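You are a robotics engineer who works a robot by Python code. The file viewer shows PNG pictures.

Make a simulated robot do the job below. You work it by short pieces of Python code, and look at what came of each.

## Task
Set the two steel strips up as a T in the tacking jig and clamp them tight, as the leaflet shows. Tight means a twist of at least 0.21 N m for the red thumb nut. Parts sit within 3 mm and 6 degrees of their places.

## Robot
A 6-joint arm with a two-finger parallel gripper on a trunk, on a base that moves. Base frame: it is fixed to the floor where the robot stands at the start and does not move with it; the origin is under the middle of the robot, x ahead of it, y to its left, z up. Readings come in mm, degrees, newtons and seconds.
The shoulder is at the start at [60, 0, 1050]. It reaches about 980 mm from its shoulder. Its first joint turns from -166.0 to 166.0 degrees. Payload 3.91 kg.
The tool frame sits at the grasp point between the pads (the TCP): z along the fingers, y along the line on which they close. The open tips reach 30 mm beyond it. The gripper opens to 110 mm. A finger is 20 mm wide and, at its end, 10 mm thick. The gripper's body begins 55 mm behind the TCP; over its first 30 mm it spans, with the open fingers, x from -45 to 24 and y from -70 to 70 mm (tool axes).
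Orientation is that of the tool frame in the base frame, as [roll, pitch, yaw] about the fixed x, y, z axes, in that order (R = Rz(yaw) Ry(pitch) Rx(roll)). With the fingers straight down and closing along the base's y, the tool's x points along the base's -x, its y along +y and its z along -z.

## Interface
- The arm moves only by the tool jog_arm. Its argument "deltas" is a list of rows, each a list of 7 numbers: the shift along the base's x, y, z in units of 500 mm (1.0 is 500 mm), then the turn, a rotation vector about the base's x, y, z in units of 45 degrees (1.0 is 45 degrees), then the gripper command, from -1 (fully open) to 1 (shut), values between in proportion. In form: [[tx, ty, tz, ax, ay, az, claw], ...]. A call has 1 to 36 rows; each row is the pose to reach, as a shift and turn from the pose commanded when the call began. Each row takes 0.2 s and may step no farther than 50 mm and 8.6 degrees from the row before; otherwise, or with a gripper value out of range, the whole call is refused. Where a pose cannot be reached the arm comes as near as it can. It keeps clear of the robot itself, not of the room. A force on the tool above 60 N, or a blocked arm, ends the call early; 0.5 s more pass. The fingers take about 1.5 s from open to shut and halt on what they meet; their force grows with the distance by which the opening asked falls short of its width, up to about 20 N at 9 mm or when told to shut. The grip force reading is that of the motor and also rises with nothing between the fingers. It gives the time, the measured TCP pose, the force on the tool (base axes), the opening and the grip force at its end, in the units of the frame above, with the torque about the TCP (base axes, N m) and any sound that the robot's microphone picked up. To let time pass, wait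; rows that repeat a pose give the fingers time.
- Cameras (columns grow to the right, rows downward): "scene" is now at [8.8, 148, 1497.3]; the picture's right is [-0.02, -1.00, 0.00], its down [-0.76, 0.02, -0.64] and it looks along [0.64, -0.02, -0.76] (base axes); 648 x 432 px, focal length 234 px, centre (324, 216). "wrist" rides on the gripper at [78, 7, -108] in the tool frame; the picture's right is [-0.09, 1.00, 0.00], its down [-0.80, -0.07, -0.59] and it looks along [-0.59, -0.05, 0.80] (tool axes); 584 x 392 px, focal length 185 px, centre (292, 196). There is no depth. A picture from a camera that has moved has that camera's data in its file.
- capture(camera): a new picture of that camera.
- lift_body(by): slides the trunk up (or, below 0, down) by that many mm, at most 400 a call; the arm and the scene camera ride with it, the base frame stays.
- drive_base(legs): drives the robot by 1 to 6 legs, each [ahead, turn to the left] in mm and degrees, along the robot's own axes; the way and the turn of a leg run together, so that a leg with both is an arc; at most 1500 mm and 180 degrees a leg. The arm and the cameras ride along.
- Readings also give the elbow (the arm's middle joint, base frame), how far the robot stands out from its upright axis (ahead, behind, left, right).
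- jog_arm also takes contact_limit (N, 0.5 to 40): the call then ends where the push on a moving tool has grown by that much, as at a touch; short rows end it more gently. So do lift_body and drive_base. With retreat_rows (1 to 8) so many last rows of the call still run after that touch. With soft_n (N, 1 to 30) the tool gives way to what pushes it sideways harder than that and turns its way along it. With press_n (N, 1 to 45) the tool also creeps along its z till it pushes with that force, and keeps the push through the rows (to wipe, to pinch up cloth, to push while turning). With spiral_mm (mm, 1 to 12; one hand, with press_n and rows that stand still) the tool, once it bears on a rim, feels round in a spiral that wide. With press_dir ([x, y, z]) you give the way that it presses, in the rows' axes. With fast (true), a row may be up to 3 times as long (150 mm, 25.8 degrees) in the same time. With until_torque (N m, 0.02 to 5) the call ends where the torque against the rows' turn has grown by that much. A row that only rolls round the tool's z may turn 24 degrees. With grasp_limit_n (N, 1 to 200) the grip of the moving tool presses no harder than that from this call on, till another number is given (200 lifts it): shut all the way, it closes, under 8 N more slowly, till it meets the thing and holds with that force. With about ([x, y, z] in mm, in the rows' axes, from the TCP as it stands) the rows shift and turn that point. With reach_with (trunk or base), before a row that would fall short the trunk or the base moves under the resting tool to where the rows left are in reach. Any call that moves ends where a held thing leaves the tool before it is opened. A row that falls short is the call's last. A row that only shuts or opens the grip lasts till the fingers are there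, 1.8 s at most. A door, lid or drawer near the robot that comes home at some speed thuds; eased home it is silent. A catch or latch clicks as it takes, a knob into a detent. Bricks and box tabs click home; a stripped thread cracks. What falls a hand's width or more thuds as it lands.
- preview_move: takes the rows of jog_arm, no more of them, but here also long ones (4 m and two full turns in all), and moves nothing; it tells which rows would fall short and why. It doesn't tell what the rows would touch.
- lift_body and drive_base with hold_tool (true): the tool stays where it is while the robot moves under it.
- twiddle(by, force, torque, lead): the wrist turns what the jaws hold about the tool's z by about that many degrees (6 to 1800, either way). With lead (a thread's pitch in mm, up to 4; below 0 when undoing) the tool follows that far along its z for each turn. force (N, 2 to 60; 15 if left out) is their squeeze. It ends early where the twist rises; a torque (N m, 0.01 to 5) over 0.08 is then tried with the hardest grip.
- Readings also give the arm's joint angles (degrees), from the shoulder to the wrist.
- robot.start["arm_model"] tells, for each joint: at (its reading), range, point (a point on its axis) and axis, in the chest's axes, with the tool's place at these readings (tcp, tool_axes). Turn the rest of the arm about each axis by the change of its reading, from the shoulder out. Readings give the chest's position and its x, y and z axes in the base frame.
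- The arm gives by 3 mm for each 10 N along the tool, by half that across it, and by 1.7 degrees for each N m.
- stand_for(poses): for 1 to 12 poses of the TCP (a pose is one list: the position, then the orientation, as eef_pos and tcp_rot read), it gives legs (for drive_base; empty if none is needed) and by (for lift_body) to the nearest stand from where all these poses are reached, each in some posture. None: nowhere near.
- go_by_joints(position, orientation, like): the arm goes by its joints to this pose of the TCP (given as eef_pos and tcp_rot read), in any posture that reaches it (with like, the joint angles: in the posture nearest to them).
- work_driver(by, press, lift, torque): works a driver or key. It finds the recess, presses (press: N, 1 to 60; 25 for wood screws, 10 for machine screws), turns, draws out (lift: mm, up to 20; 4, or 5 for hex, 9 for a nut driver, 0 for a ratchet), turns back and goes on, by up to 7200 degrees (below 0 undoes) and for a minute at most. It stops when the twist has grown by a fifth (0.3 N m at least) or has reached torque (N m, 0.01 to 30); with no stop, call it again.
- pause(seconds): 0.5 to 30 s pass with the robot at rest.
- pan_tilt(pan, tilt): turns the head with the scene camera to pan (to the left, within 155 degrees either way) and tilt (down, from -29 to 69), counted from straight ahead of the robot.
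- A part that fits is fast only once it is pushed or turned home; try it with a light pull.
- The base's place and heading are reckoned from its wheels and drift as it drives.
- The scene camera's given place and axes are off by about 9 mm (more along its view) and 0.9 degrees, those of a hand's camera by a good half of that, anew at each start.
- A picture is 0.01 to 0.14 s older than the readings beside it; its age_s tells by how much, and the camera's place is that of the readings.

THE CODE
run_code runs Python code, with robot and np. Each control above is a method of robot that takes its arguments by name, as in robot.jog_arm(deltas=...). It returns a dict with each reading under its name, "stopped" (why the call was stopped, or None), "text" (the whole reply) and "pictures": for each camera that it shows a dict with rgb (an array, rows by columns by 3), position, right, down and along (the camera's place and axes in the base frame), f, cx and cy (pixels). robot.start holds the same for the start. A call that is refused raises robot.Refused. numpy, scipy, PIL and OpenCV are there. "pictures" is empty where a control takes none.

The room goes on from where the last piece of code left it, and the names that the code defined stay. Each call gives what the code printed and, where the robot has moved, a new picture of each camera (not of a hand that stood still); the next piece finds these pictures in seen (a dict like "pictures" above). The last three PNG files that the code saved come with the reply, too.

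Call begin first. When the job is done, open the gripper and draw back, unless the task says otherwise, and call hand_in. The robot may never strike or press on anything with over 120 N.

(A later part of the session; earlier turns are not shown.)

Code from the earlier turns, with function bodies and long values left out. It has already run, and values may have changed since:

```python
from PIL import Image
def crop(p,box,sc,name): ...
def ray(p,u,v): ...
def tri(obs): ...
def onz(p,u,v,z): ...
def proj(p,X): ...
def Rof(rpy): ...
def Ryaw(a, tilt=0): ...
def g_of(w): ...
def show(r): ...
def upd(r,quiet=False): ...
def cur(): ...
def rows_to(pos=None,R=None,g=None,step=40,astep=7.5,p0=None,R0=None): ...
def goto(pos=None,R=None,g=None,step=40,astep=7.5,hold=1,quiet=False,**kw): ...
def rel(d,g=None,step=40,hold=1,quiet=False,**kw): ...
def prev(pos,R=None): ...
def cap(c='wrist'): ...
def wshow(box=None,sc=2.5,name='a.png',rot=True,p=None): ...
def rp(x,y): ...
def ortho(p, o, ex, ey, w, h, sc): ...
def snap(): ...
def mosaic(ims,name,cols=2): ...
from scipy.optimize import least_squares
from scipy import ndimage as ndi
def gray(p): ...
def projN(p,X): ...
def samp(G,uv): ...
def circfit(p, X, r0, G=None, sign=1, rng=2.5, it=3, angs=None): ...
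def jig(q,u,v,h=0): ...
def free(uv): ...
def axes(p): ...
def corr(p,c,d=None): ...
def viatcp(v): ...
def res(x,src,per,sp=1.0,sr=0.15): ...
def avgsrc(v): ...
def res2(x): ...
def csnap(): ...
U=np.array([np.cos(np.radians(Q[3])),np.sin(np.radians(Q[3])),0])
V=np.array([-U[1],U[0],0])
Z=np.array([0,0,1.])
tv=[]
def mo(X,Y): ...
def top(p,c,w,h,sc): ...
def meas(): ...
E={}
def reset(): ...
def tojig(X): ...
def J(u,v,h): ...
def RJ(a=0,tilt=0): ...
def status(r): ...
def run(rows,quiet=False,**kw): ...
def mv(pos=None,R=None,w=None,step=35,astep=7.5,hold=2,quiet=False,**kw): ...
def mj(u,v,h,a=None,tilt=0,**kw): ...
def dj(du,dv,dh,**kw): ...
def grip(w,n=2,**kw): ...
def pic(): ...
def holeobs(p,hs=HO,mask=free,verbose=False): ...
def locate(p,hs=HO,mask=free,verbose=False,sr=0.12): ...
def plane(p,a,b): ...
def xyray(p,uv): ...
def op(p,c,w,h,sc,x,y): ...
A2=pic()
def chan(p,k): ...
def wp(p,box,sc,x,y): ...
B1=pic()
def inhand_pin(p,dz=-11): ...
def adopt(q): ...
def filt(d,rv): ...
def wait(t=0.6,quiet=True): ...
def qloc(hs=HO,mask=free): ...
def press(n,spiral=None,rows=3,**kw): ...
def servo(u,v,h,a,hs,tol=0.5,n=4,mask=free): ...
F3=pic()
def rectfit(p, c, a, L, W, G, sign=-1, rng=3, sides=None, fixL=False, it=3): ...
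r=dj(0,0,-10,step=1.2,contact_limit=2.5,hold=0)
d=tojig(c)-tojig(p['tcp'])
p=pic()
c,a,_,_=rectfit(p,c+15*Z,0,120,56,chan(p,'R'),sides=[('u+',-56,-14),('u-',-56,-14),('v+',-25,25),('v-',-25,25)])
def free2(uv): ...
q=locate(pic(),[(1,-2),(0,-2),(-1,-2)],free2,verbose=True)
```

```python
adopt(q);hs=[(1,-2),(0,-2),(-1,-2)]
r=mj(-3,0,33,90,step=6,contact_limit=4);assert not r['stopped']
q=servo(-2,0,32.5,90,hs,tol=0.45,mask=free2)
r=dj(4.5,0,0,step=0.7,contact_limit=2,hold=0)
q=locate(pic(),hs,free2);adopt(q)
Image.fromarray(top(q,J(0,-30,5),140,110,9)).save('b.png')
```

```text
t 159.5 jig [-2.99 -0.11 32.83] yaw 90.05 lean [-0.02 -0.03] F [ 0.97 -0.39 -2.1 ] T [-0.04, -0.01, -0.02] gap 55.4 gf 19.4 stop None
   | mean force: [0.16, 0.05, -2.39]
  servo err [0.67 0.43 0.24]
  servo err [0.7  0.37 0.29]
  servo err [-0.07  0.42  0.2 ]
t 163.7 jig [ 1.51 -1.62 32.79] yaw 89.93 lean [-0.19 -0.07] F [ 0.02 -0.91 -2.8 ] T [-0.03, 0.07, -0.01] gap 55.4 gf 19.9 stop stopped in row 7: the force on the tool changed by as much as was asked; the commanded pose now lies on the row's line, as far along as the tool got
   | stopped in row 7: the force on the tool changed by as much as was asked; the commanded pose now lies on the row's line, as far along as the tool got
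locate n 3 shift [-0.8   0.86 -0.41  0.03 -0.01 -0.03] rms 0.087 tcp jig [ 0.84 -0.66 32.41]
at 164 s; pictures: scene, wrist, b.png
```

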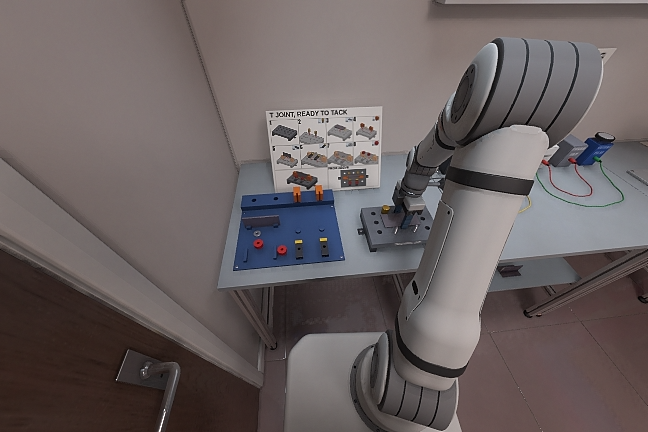

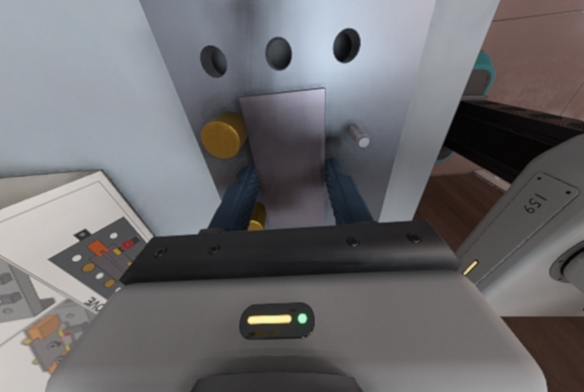

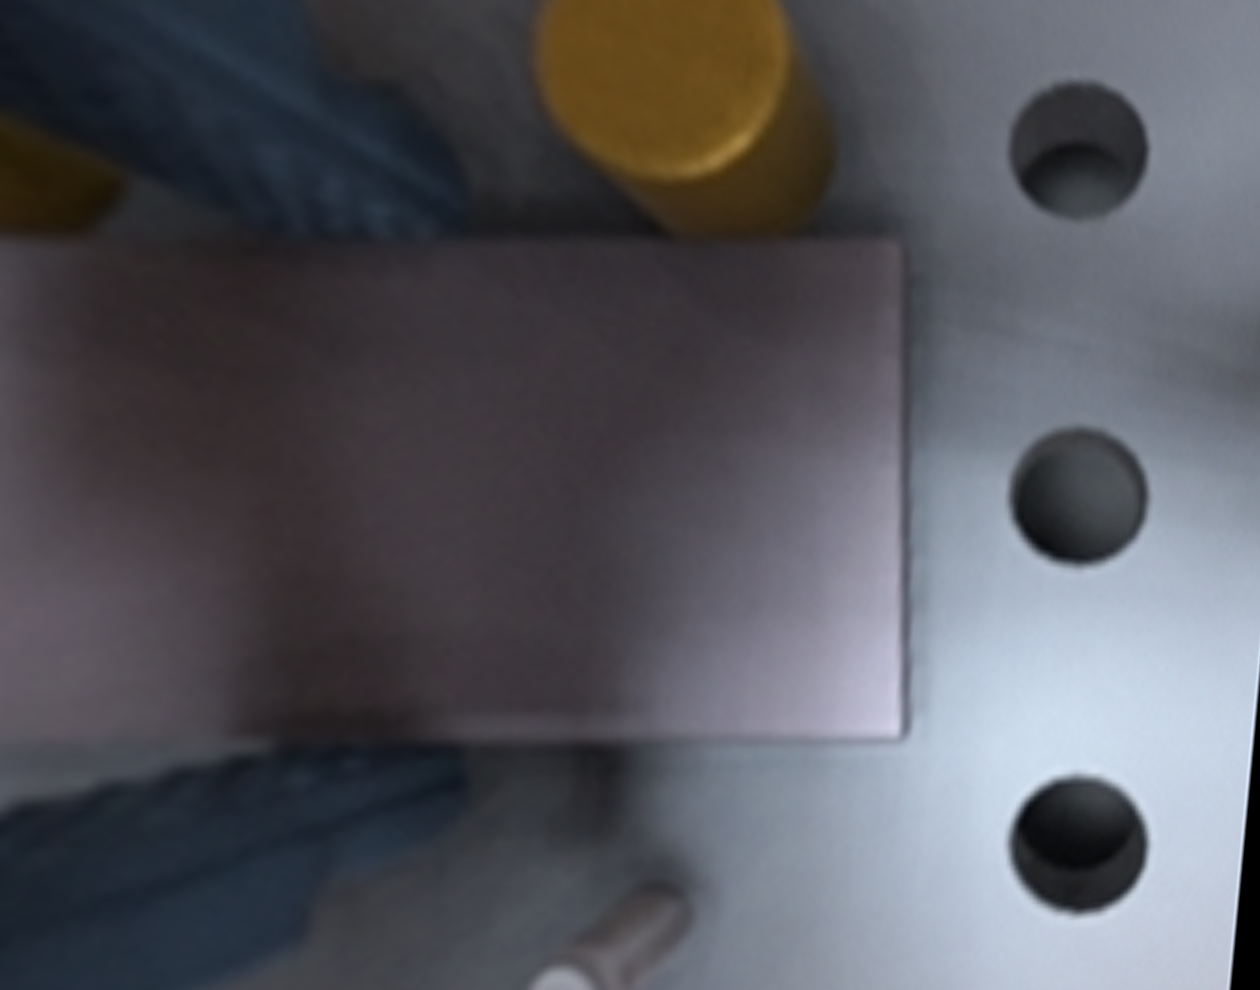

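```python
dj(-0.3,0.5,0)
r=dj(0,0,-4,step=0.7,contact_limit=3,hold=0)
q=locate(pic(),hs,free2);adopt(q)
c,a,_,_=rectfit(q,J(0,0,5),0,120,55.5,gray(q),sign=0,sides=[('u+',-58,-50),('u-',-58,-14),('v-',-24,24)],fixL=True,rng=2)
Image.fromarray(top(q,J(0,-30,5),140,110,9)).save('b.png')
```

```text
t 164.3 jig [ 0.49 -0.23 32.29] yaw 89.91 lean [-0.17 -0.05] F [-0.5   0.04 -2.5 ] T [0.02, 0.01, -0.02] gap 55.4 gf 19.6 stop None
   | mean force: [-0.47, -0.03, -2.55]
t 165.8 jig [ 1.08 -0.08 31.04] yaw 89.94 lean [-0.15 -0.07] F [-1.15  0.6  -1.7 ] T [-0.03, -0.02, -0.04] gap 55.4 gf 20.4 stop stopped in row 5: the force on the tool changed by as much as was asked; the commanded pose now lies on the row's line, as far along as the tool got
   | stopped in row 5: the force on the tool changed by as much as was asked; the commanded pose now lies on the row's line, as far along as the tool got
locate n 3 shift [-0.36  0.16  0.1   0.01 -0.02 -0.01] rms 0.072 tcp jig [ 0.78  0.12 31.15]
rect [0.64 0.56 5.  ] ang 0.30 L 120.00 W 55.50 rms 0.28 rel [ -0.14   0.44 -26.15]
at 166 s; pictures: scene, wrist, b.png
```

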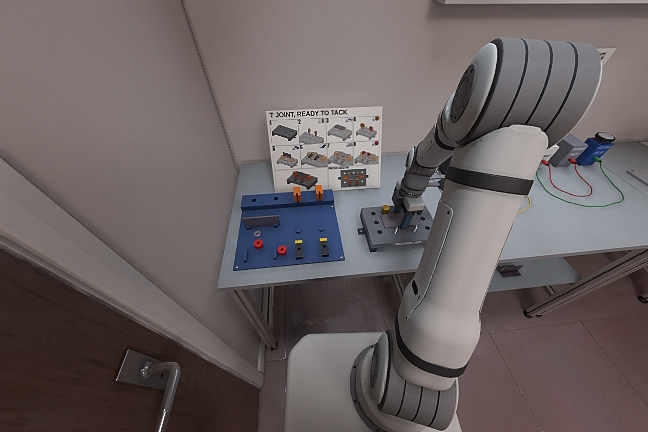

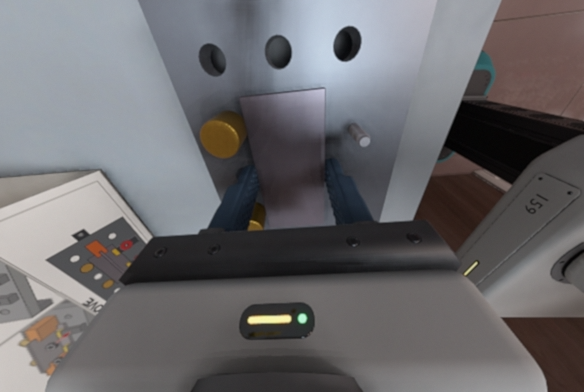

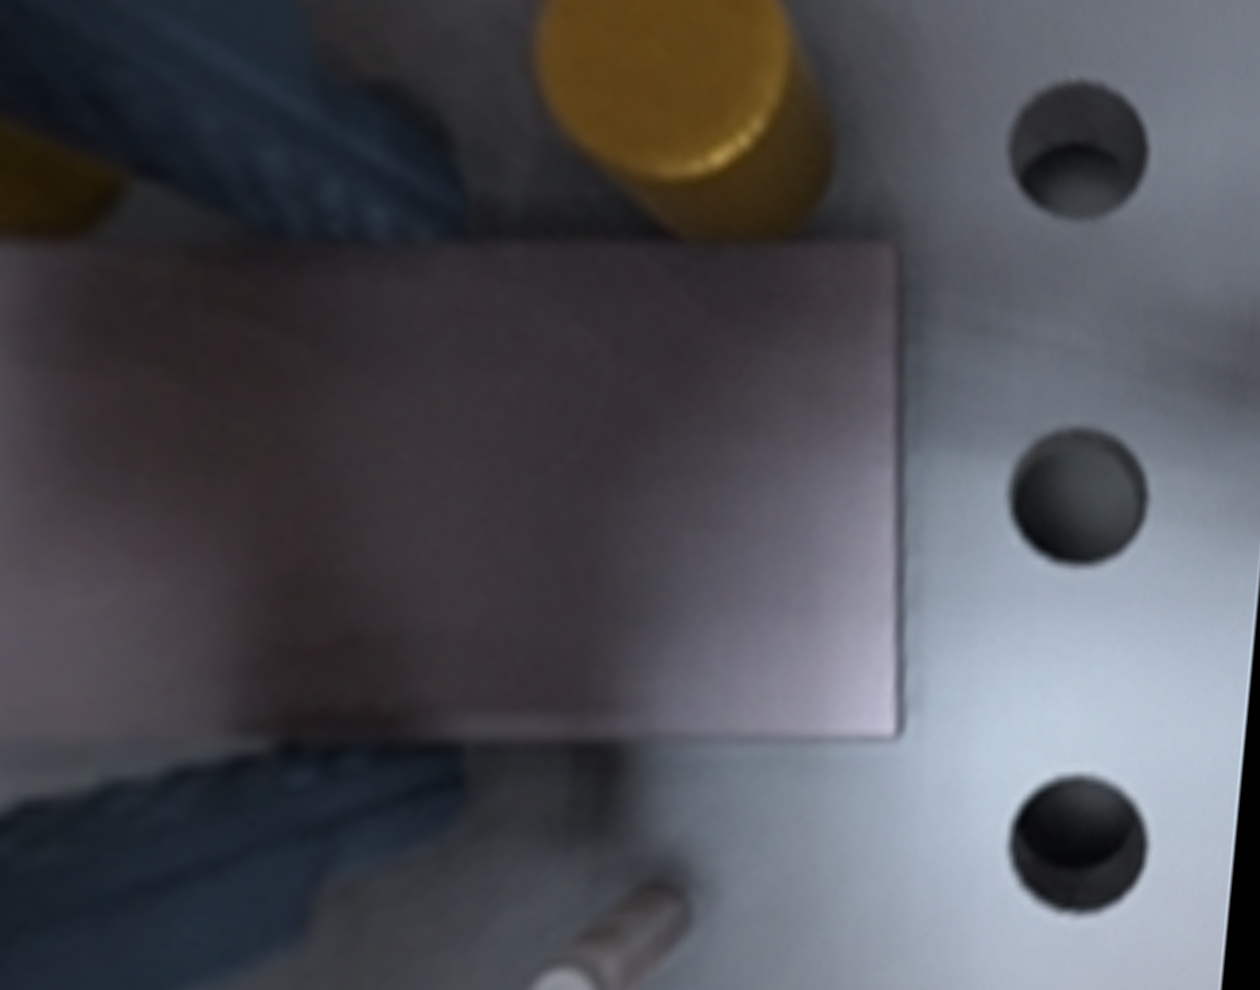

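```python
grip(66,2)
dj(0,0,60,step=12)
mj(50,0,100,0,w=100)
hs=[(0,2),(0,-2),(-1,2),(-1,-2),(1,0),(1,2),(1,-2)]
q=locate(pic(),hs,free2);adopt(q)
c,a,_,_=rectfit(q,J(0,0,5.5),0,120,55.5,gray(q),sign=0,rng=2)
Image.fromarray(top(q,J(0,0,5.5),230,150,6)).save('b.png')
```

```text
t 166.8 jig [ 0.84  0.09 31.13] yaw 89.93 lean [-0.13 -0.07] F [ 0.25 -0.62  0.3 ] T [-0.02, -0.01, -0.01] gap 66.3 gf 0.0 stop None
   | mean force: [-0.21, 0.07, -0.17]
t 168.3 jig [ 0.64 -0.03 90.87] yaw 89.94 lean [-0.13 -0.06] F [-0.12 -0.19  0.  ] T [-0.04, 0.0, 0.01] gap 66.3 gf 0.1 stop None
   | mean force: [-0.1, 0.45, 0.04]
t 171.2 jig [50.01 -0.09 99.87] yaw -0.09 lean [ 0.03 -0.06] F [ 0.25 -0.52  0.3 ] T [-0.02, 0.01, 0.0] gap 100.5 gf 0.0 stop None
   | mean force: [0.32, -0.11, 0.05]
locate n 6 shift [-0.2   0.58  0.22 -0.03 -0.   -0.21] rms 0.063 tcp jig [ 49.83   0.18 100.09]
rect [0.35 0.06 5.5 ] ang 0.16 L 118.06 W 54.45 rms 0.45 rel [-49.48  -0.12 -94.59]
at 171 s; pictures: scene, wrist, b.png
```

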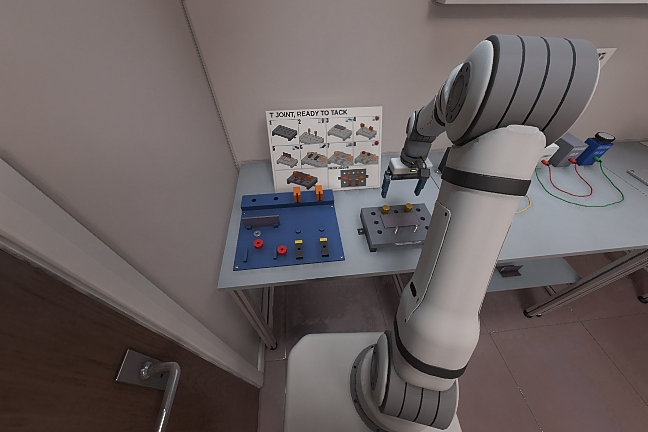

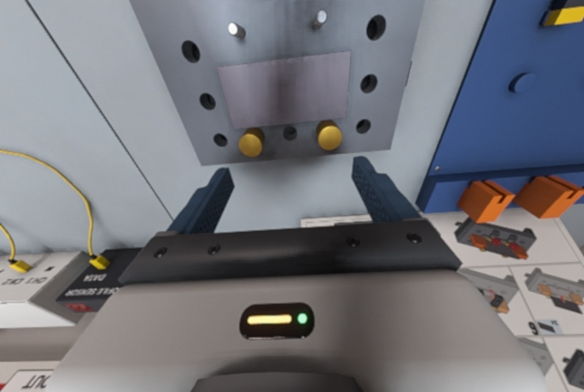

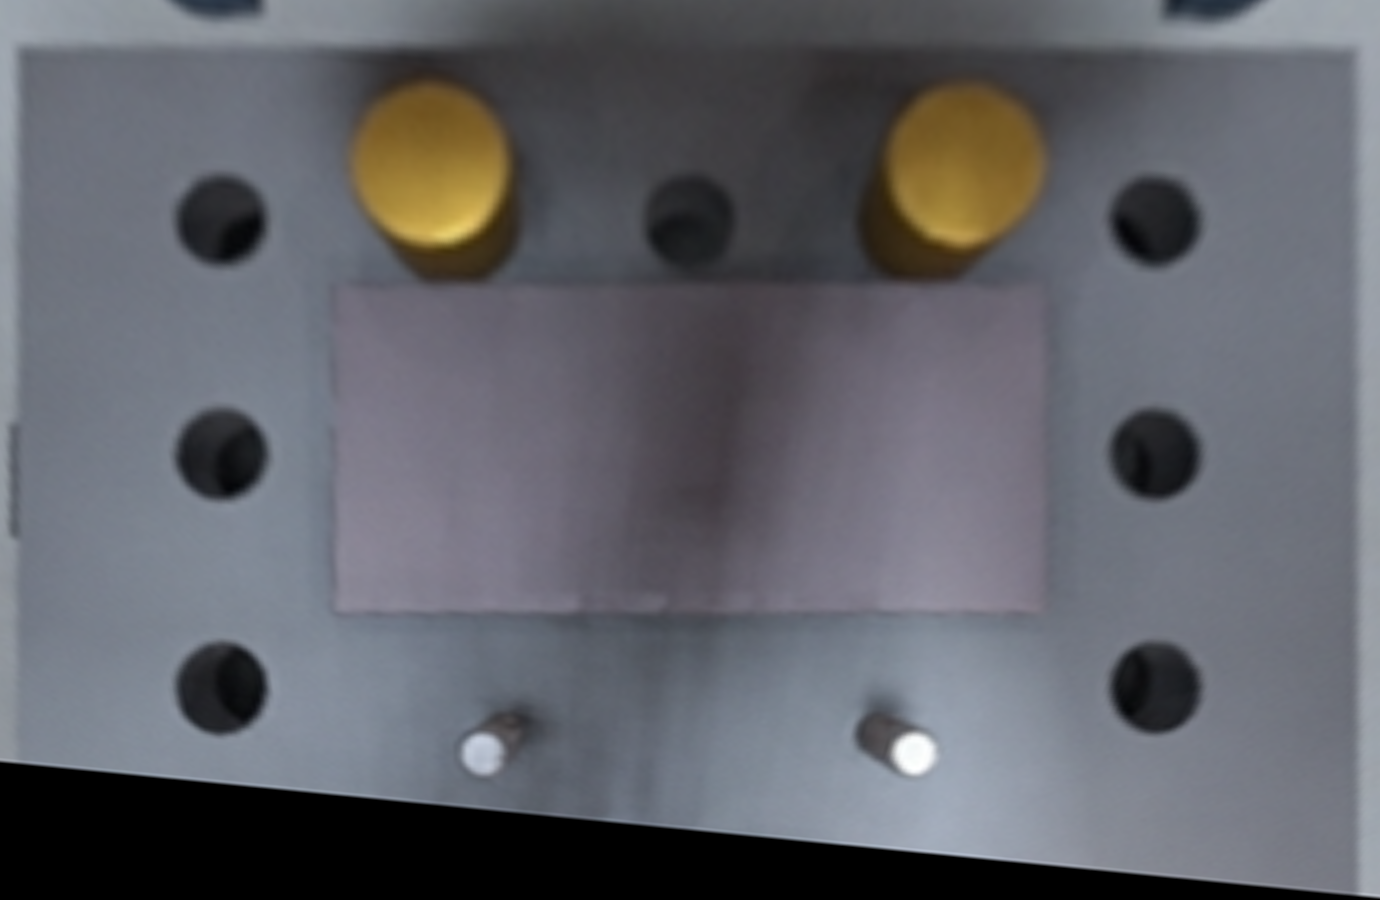

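```python
mj(166,254.5,110,0,w=46,quiet=True)
mj(166,254.5,75,0)
PA=pic()
for p in (PA,A2,F3,tv[3]):
    try: rectfit(p,J(157.5,254.5,24),0,24,47,chan(p,'R'),rng=4,sides=[('u+',-9,9),('u-',5,10),('u-',-10,-5),('v+',-20,20),('v-',-20,20)])
    except Exception as e: print(e)
mosaic([top(p,J(160,294,24),130,70,6) for p in (PA,A2,F3,tv[4])],'a.png')
```

```text
t 174.2 jig [165.55 253.82  74.94] yaw 0.02 lean [-0.    0.04] F [-0.04  0.71 -0.2 ] T [0.01, 0.03, -0.01] gap 46.1 gf 0.1 stop None
   | mean force: [0.38, -0.1, -0.57]
rect [156.68 254.95  24.  ] ang -0.04 L 24.37 W 46.54 rms 0.40 rel [ -8.87   1.13 -50.94]
rect [154.89 254.79  24.  ] ang 0.49 L 24.59 W 45.62 rms 0.39 rel [ -11.47 -160.23  -40.44]
rect [156.32 252.76  24.  ] ang -0.02 L 23.84 W 45.38 rms 0.72 rel [ 84.39 -34.05 -36.26]
rect [156.14 255.78  24.  ] ang 0.18 L 24.37 W 47.18 rms 0.57 rel [  23.15 -169.66  -99.45]
at 174 s; pictures: scene, wrist, a.png
```

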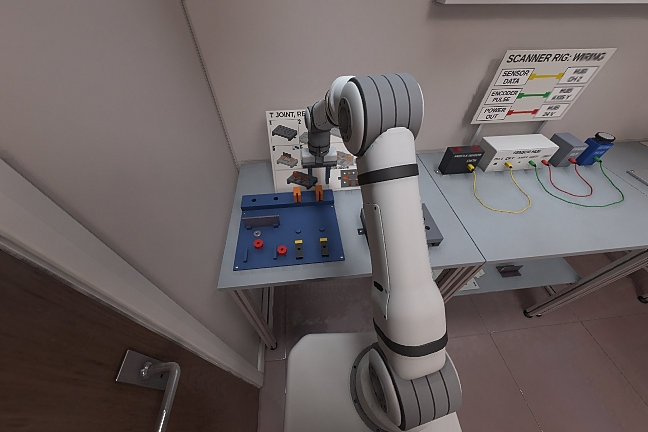

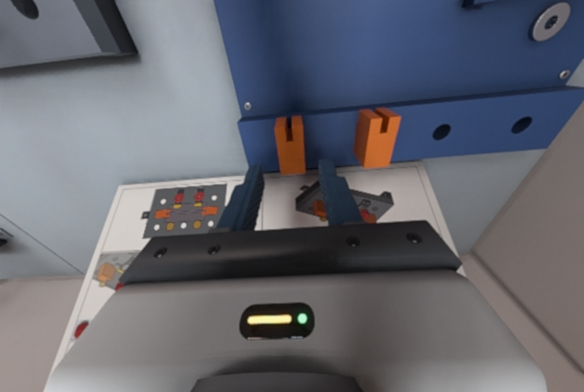

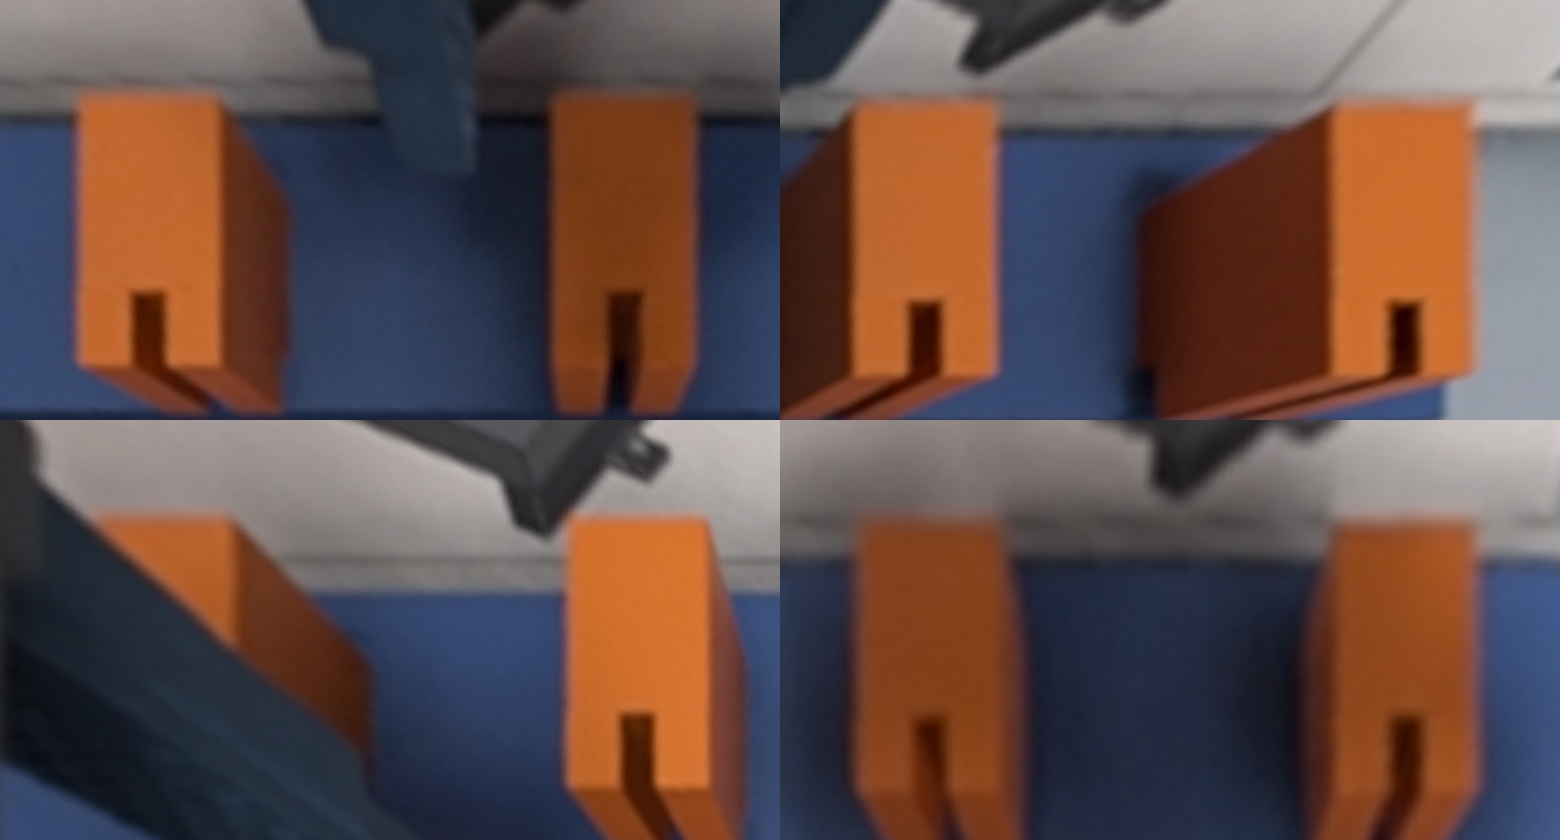

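```python
for p in (PA,B1):
    for v0 in (414.5,494.5):
        X,rr,e=circfit(p,J(166,v0,-16.3),8,G=gray(p),sign=1,rng=2.5);print(tojig(X),rr,e)
r=mj(165.5,254.8,26,0,step=8,contact_limit=5);assert not r['stopped']
p=pic()
mosaic([top(p,J(160,254.5,24),60,70,10)],'a.png',1)
for v0 in (414.5,494.5):
    X,rr,e=circfit(p,J(166,v0,-16.3),8,G=gray(p),sign=1,rng=2.5);print(tojig(X),rr,e)
```

```text
[165.93 413.92 -16.3 ] 8.316571053199059 0.15541403017948052
[166.03 493.36 -16.3 ] 8.325171918196283 0.203008769611271
[165.52 413.95 -16.3 ] 8.317525905637254 0.22701512888909545
[162.48 491.53 -16.3 ] 8.31940831037475 0.5164630741137742
t 176.7 jig [165.68 254.88  26.24] yaw 0.02 lean [-0.    0.04] F [ 0.04  0.5  -0.1 ] T [0.02, 0.03, -0.02] gap 46.1 gf 0.0 stop None
   | mean force: [-0.18, 0.04, -0.11]
[164.7  412.59 -16.3 ] 8.413830179878124 0.16177511145703283
[165.   491.94 -16.3 ] 8.294660087846907 0.34670748537425944
at 177 s; pictures: scene, wrist, a.png
```

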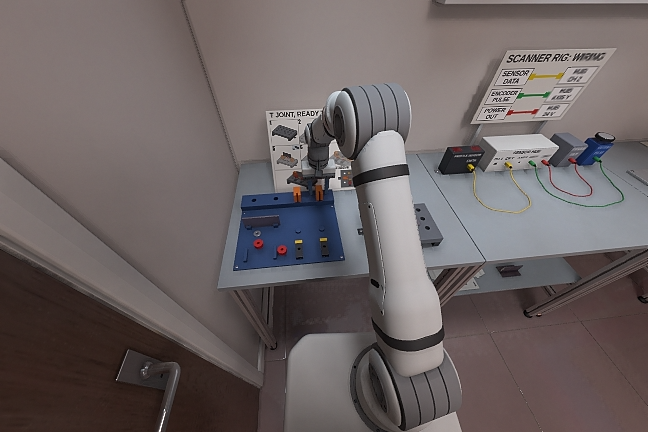

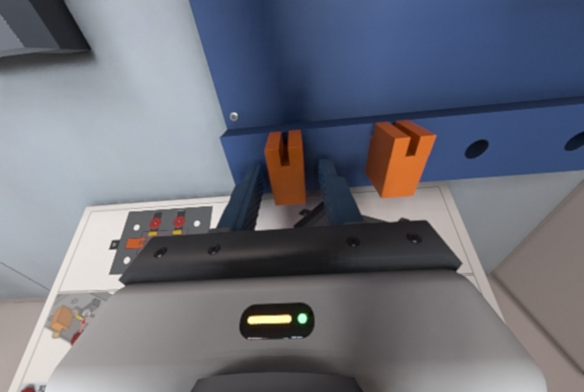

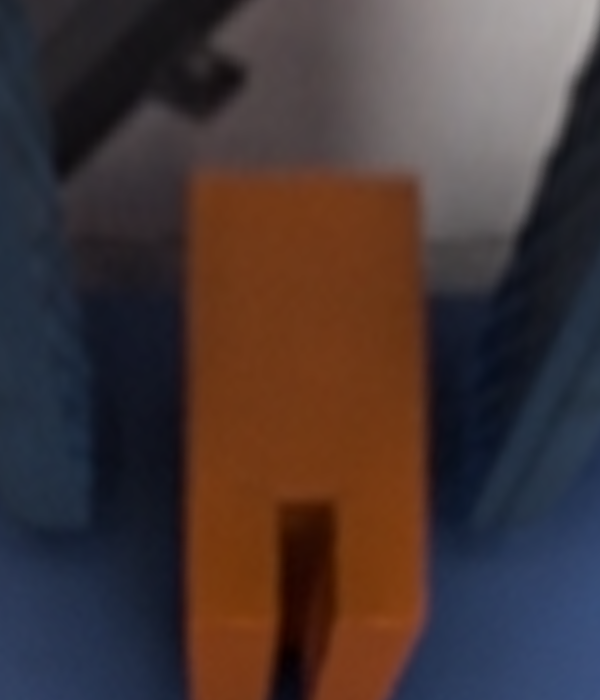

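```python
dj(-0.9,-1.0,0)
grip(0,3)
r=dj(0,0,12,step=3,contact_limit=10);assert not r['stopped']
r=dj(0,0,20,step=4,contact_limit=10);assert not r['stopped']
def tooltop(p,dz,x0=0,w=60,h=70,sc=10):
    # view in the tool's own frame: picture up = tool -x, right = tool -y; centred x0 along tool x
    Rm=p['R'].as_matrix();return ortho(p,p['tcp']+Rm[:,2]*dz+Rm[:,0]*x0,-Rm[:,1],-Rm[:,0],w,h,sc)
p=pic();PH=p
mosaic([tooltop(p,2.2,5)],'a.png',1)
wshow((200,80,390,240),5,'b.png',p=p);
```

```text
t 177.4 jig [164.72 254.07  26.1 ] yaw 0.03 lean [0.01 0.06] F [-0.63 -0.35  0.3 ] T [0.03, -0.03, -0.01] gap 46.1 gf 0.0 stop None
   | mean force: [0.02, -0.3, -0.1]
t 178.8 jig [164.76 254.21  26.03] yaw 0.04 lean [0.01 0.07] F [-0.51 -0.06  0.4 ] T [0.0, -0.02, 0.03] gap 24.1 gf 20.2 stop None
   | mean force: [0.09, -0.04, 0.04]
t 180.2 jig [164.9  254.28  37.99] yaw 0.05 lean [0.02 0.08] F [ 0.16 -0.42 -1.4 ] T [-0.02, 0.02, -0.02] gap 24.1 gf 20.2 stop None
   | mean force: [0.01, 0.09, -1.33]
t 181.8 jig [164.97 254.39  58.  ] yaw 0.06 lean [0.01 0.09] F [-0.84 -0.43 -2.4 ] T [0.03, 0.01, 0.0] gap 24.1 gf 19.7 stop None
   | mean force: [-0.34, -0.27, -1.27]
at 182 s; pictures: scene, wrist, a.png, b.png
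```

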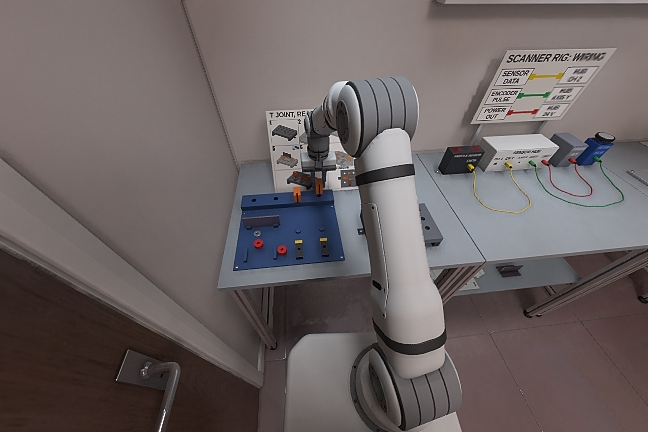

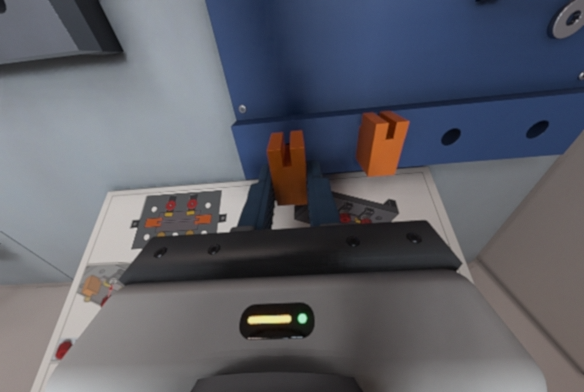

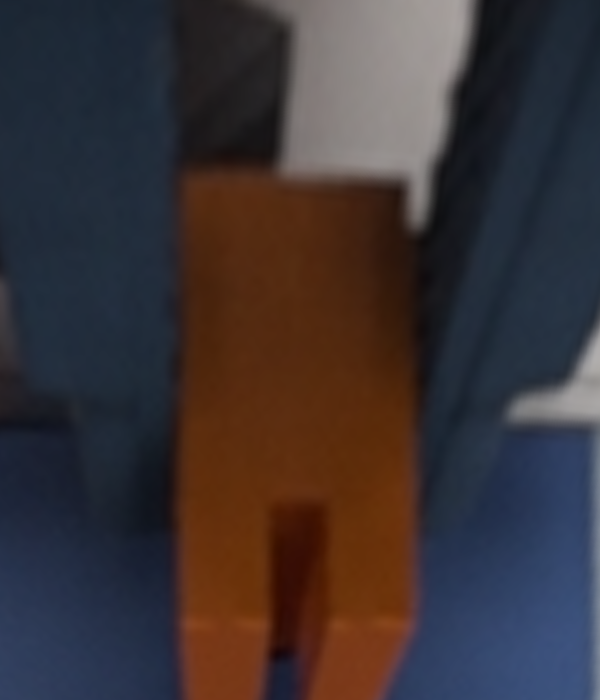

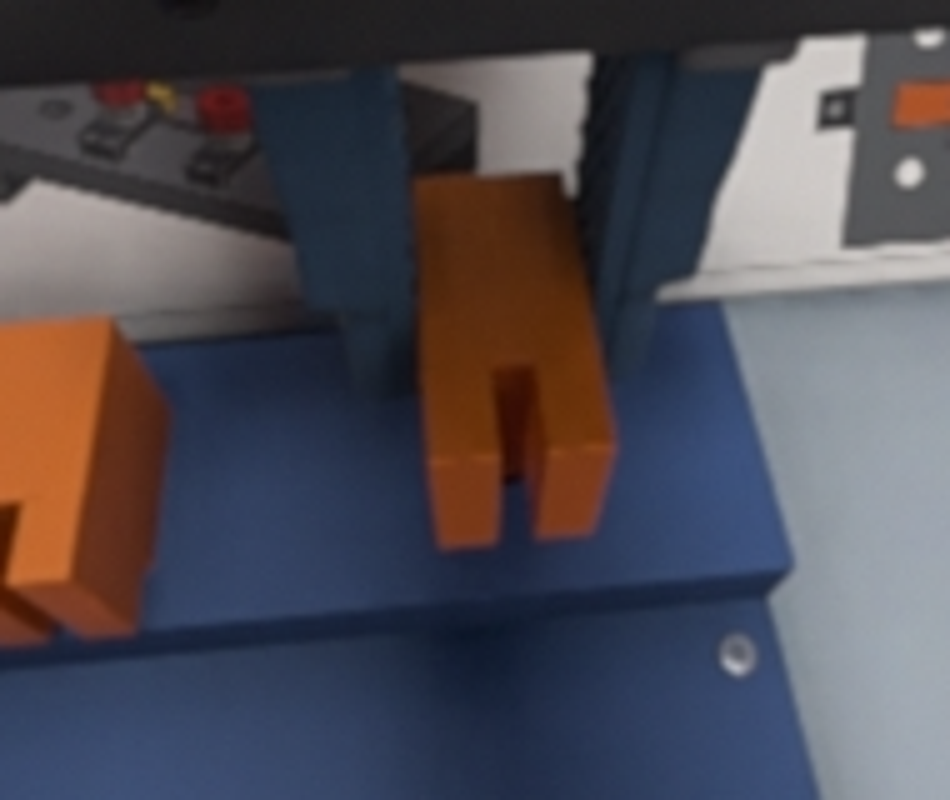

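```python
mj(165,254,130,0,quiet=True)
mj(0,-80.3,130,-90,step=25,quiet=True)
mj(0,-80.3,75,-90)
hs=[(1,-2),(-1,-2),(1,0),(1,2),(0,2),(-1,2)]
q=locate(pic(),hs,free2,verbose=True)
Image.fromarray(top(q,J(0,-30,0),200,150,6)).save('b.png')
```

```text
t 188.3 jig [ -0.25 -80.28  75.18] yaw -89.97 lean [ 0.04 -0.05] F [ 0.04 -0.71 -1.9 ] T [-0.01, 0.02, -0.01] gap 24.1 gf 20.0 stop None
   | mean force: [0.07, -0.24, -1.73]
(1, -2) [ 39.11 -80.46   0.  ] 7.65 0.14
(-1, -2) [-40.68 -80.35   0.  ] 7.54 0.12
(1, 0) [39.23 -0.76  0.  ] 7.87 0.08
locate n 3 shift [ 0.55  0.7   0.6   0.01 -0.02  0.08] rms 0.025 tcp jig [  0.52 -79.62  75.76]
at 188 s; pictures: scene, wrist, b.png
```

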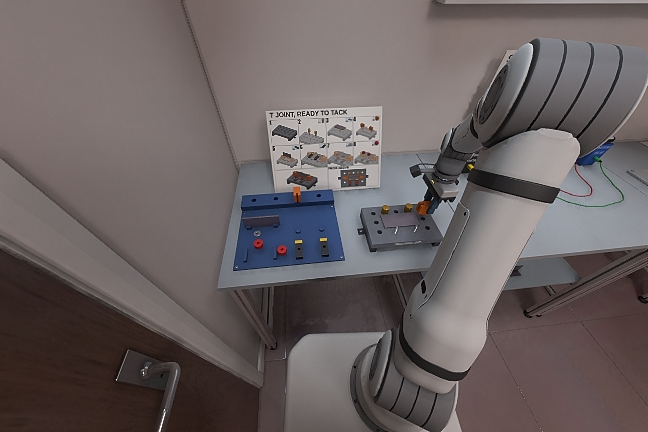

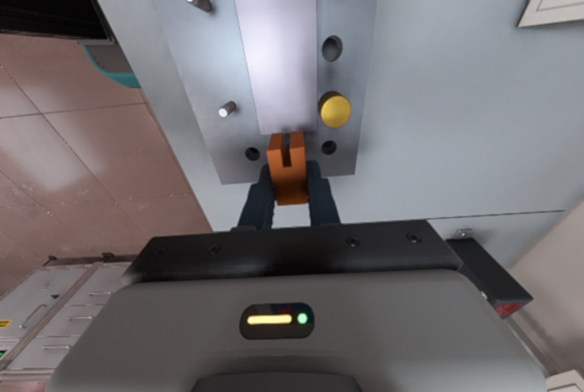

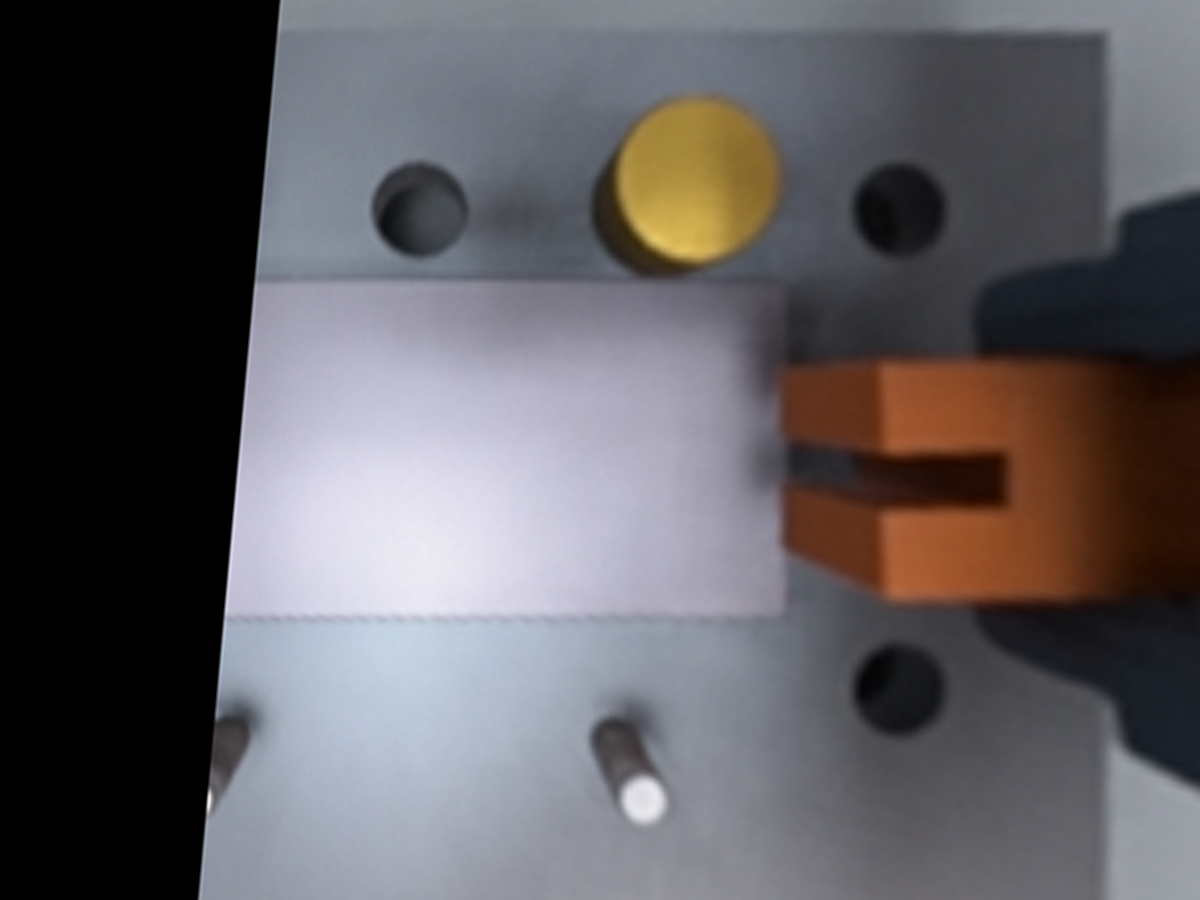

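```python
adopt(q);hs=[(1,-2),(-1,-2),(1,0)]
q=servo(0,-80.3,62,-90,hs,mask=free2)
r=mj(0,-80.3,39,step=2,contact_limit=4,hold=0)
q=locate(pic(),hs,free2);adopt(q)
wshow((200,60,390,240),5,'a.png',p=q);
```

```text
servo err [-0.4   0.66 -0.15]
  servo err [-0.22  0.53  0.11]
  servo err [-0.12 -0.53 -0.68]
  servo err [ 0.25 -0.13 -0.24]
t 192.3 jig [ -0.12 -80.86  59.84] yaw -89.63 lean [-0.26 -0.19] F [ 0.01  0.1  -1.1 ] T [-0.03, 0.0, -0.04] gap 24.1 gf 20.6 stop stopped in row 3: the force on the tool changed by as much as was asked; the commanded pose now lies on the row's line, as far along as the tool got
   | stopped in row 3: the force on the tool changed by as much as was asked; the commanded pose now lies on the row's line, as far along as the tool got
locate n 3 shift [ 0.81  0.53  0.4   0.02 -0.01 -0.03] rms 0.03 tcp jig [  0.7  -80.35  60.21]
at 192 s; pictures: scene, wrist, a.png
```

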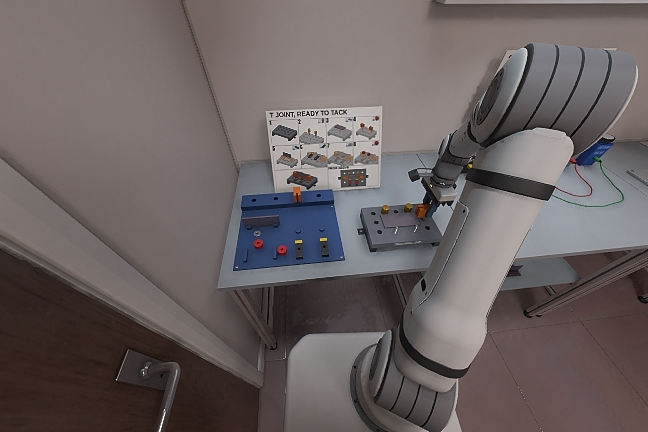

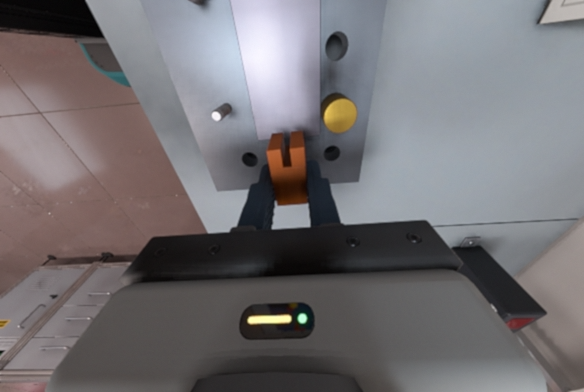

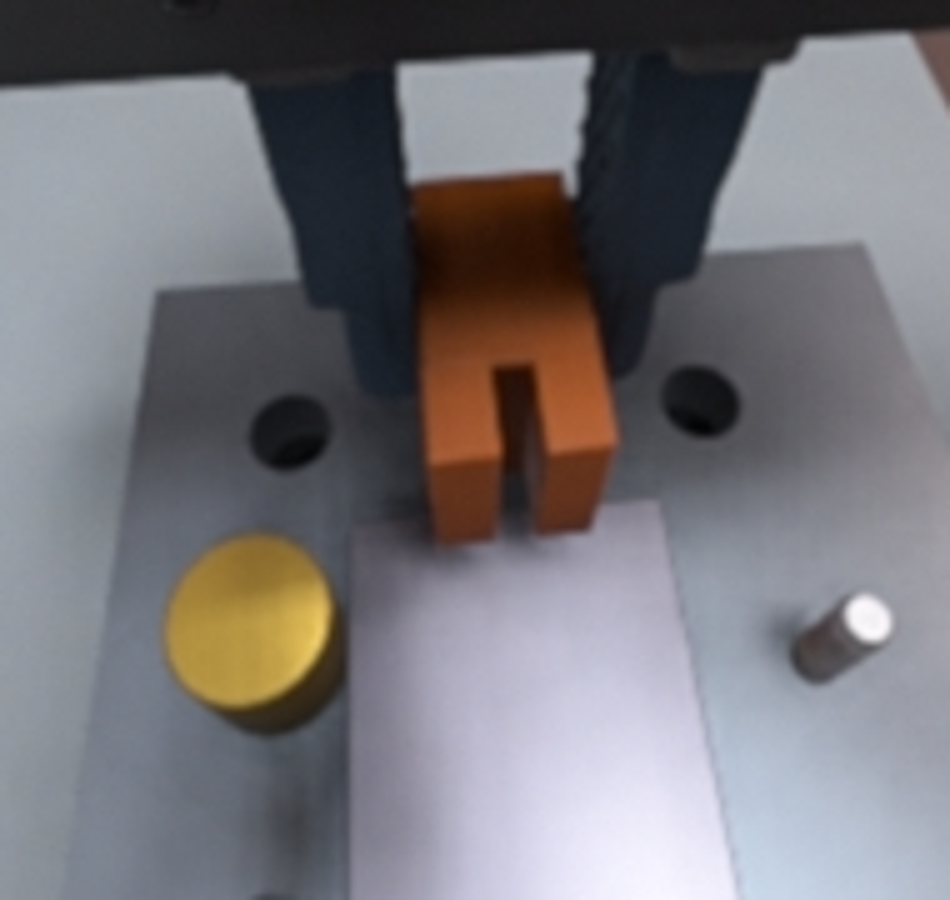

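```python
r=press(8,2.5)
q=locate(pic(),hs,free2);adopt(q)
wshow((200,60,390,240),5,'a.png',p=q);
mosaic([tooltop(q,2.2,5),tooltop(PH,2.2,5)],'b.png',2)
```

```text
t 195.3 jig [ -0.14 -80.67  43.25] yaw -89.66 lean [0.07 0.14] F [0.42 0.26 0.7 ] T [-0.04, 0.01, -0.01] gap 24.1 gf 19.8 stop stopped in row 3: it sank and bears again, or is held from two sides; the commanded pose is now the measured one
   | mean force: [-0.98, 0.25, 2.14]
   | the tool went since the first touch: [-0.3, -0.2, -16.4]
   | stopped in row 3: it sank and bears again, or is held from two sides; the commanded pose is now the measured one
locate n 3 shift [ 0.19  0.3   0.02  0.02  0.03 -0.02] rms 0.04 tcp jig [ -0.01 -80.34  43.24]
at 195 s; pictures: scene, wrist, a.png, b.png
```

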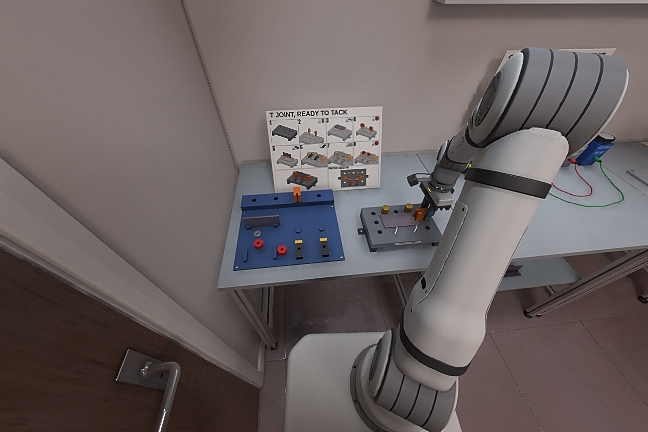

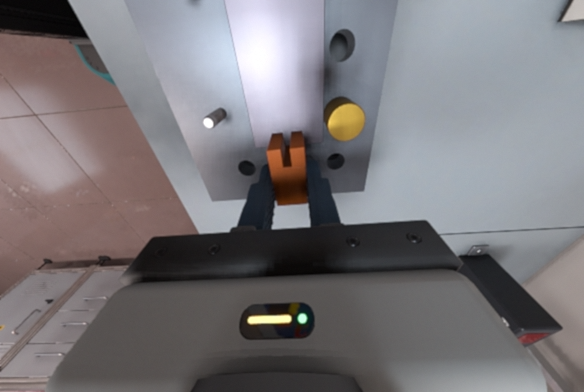

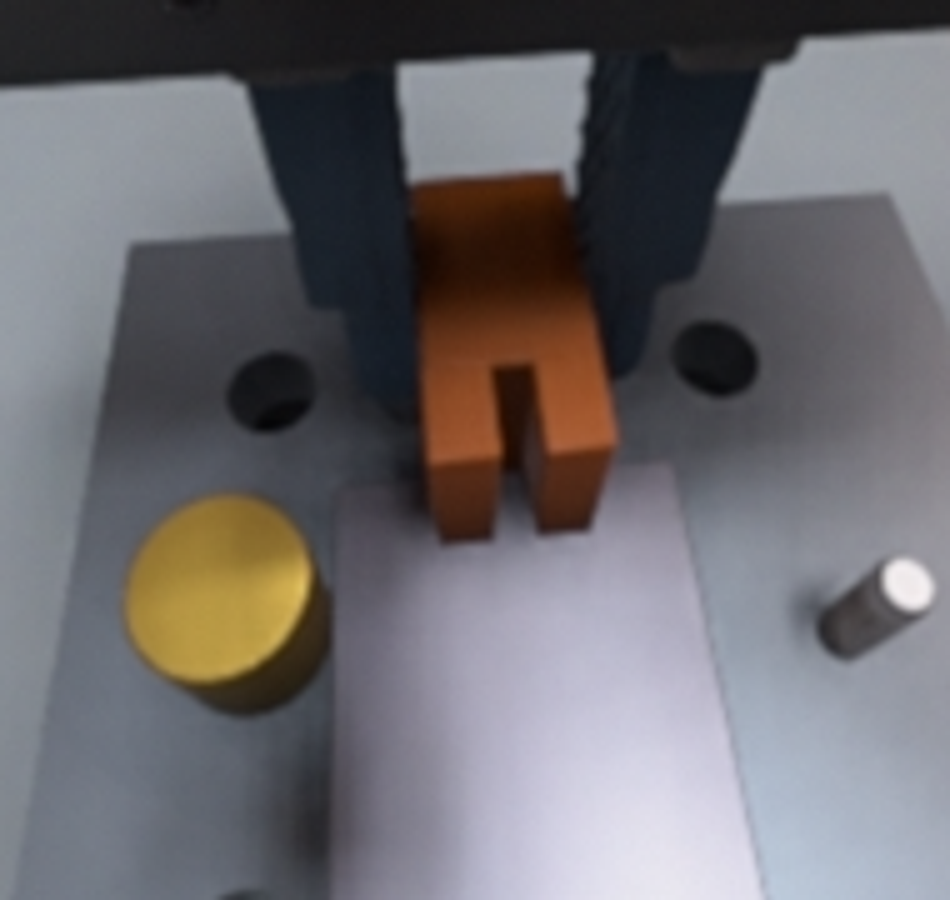

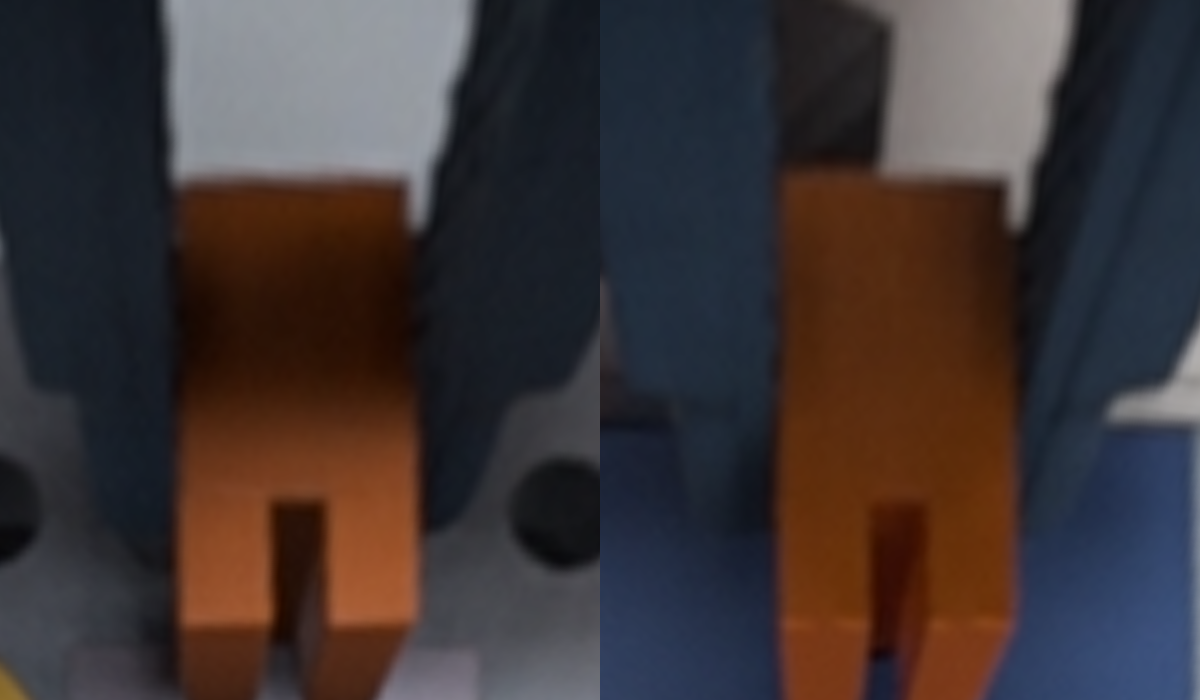

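```python
mv(None,RJ(-90))
grip(44,2)
dj(0,0,70,step=14)
mj(165.5,334,130,0,w=46,quiet=True)
mj(165.3,334,70,0,quiet=True)
p=pic();c,a,_,_=rectfit(p,J(156.5,334.5,24),0,24,46,chan(p,'R'),rng=3,sides=[('u-',5,10),('u-',-10,-5),('v+',-20,10),('v-',-20,10)],fixL=True)
r=mj(165.2,tojig(c)[1],26,0,step=8,contact_limit=5);assert not r['stopped']
p=pic()
mosaic([tooltop(p,tojig(E['p'])[2]-24,5)],'a.png',1)
```

```text
t 196.3 jig [ -0.02 -80.42  43.18] yaw -90.02 lean [0.01 0.02] F [0.67 0.74 2.1 ] T [-0.03, 0.01, 0.01] gap 24.1 gf 20.3 stop None
   | mean force: [-0.19, 0.06, 0.62]
t 197.2 jig [ -0.01 -80.5   43.11] yaw -90.03 lean [0.02 0.05] F [ 0.09 -0.11  0.4 ] T [0.02, 0.01, 0.02] gap 43.7 gf 0.0 stop None
   | mean force: [-0.18, -0.03, 0.21]
t 198.8 jig [  0.19 -80.83 112.95] yaw -90.06 lean [0.02 0.07] F [-0.41 -0.06  0.9 ] T [0.04, 0.0, 0.0] gap 43.7 gf 0.0 stop None
   | mean force: [-0.23, -0.02, 0.71]
rect [156.53 334.61  24.  ] ang 0.02 L 24.00 W 46.00 rms 0.20 rel [ -8.73   0.98 -45.67]
t 205.4 jig [165.14 334.38  25.94] yaw 0.05 lean [0.03 0.  ] F [-0.01 -0.1   0.9 ] T [-0.02, 0.02, 0.02] gap 45.5 gf 0.0 stop None
   | mean force: [0.09, -0.51, -0.04]
at 205 s; pictures: scene, wrist, a.png
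```

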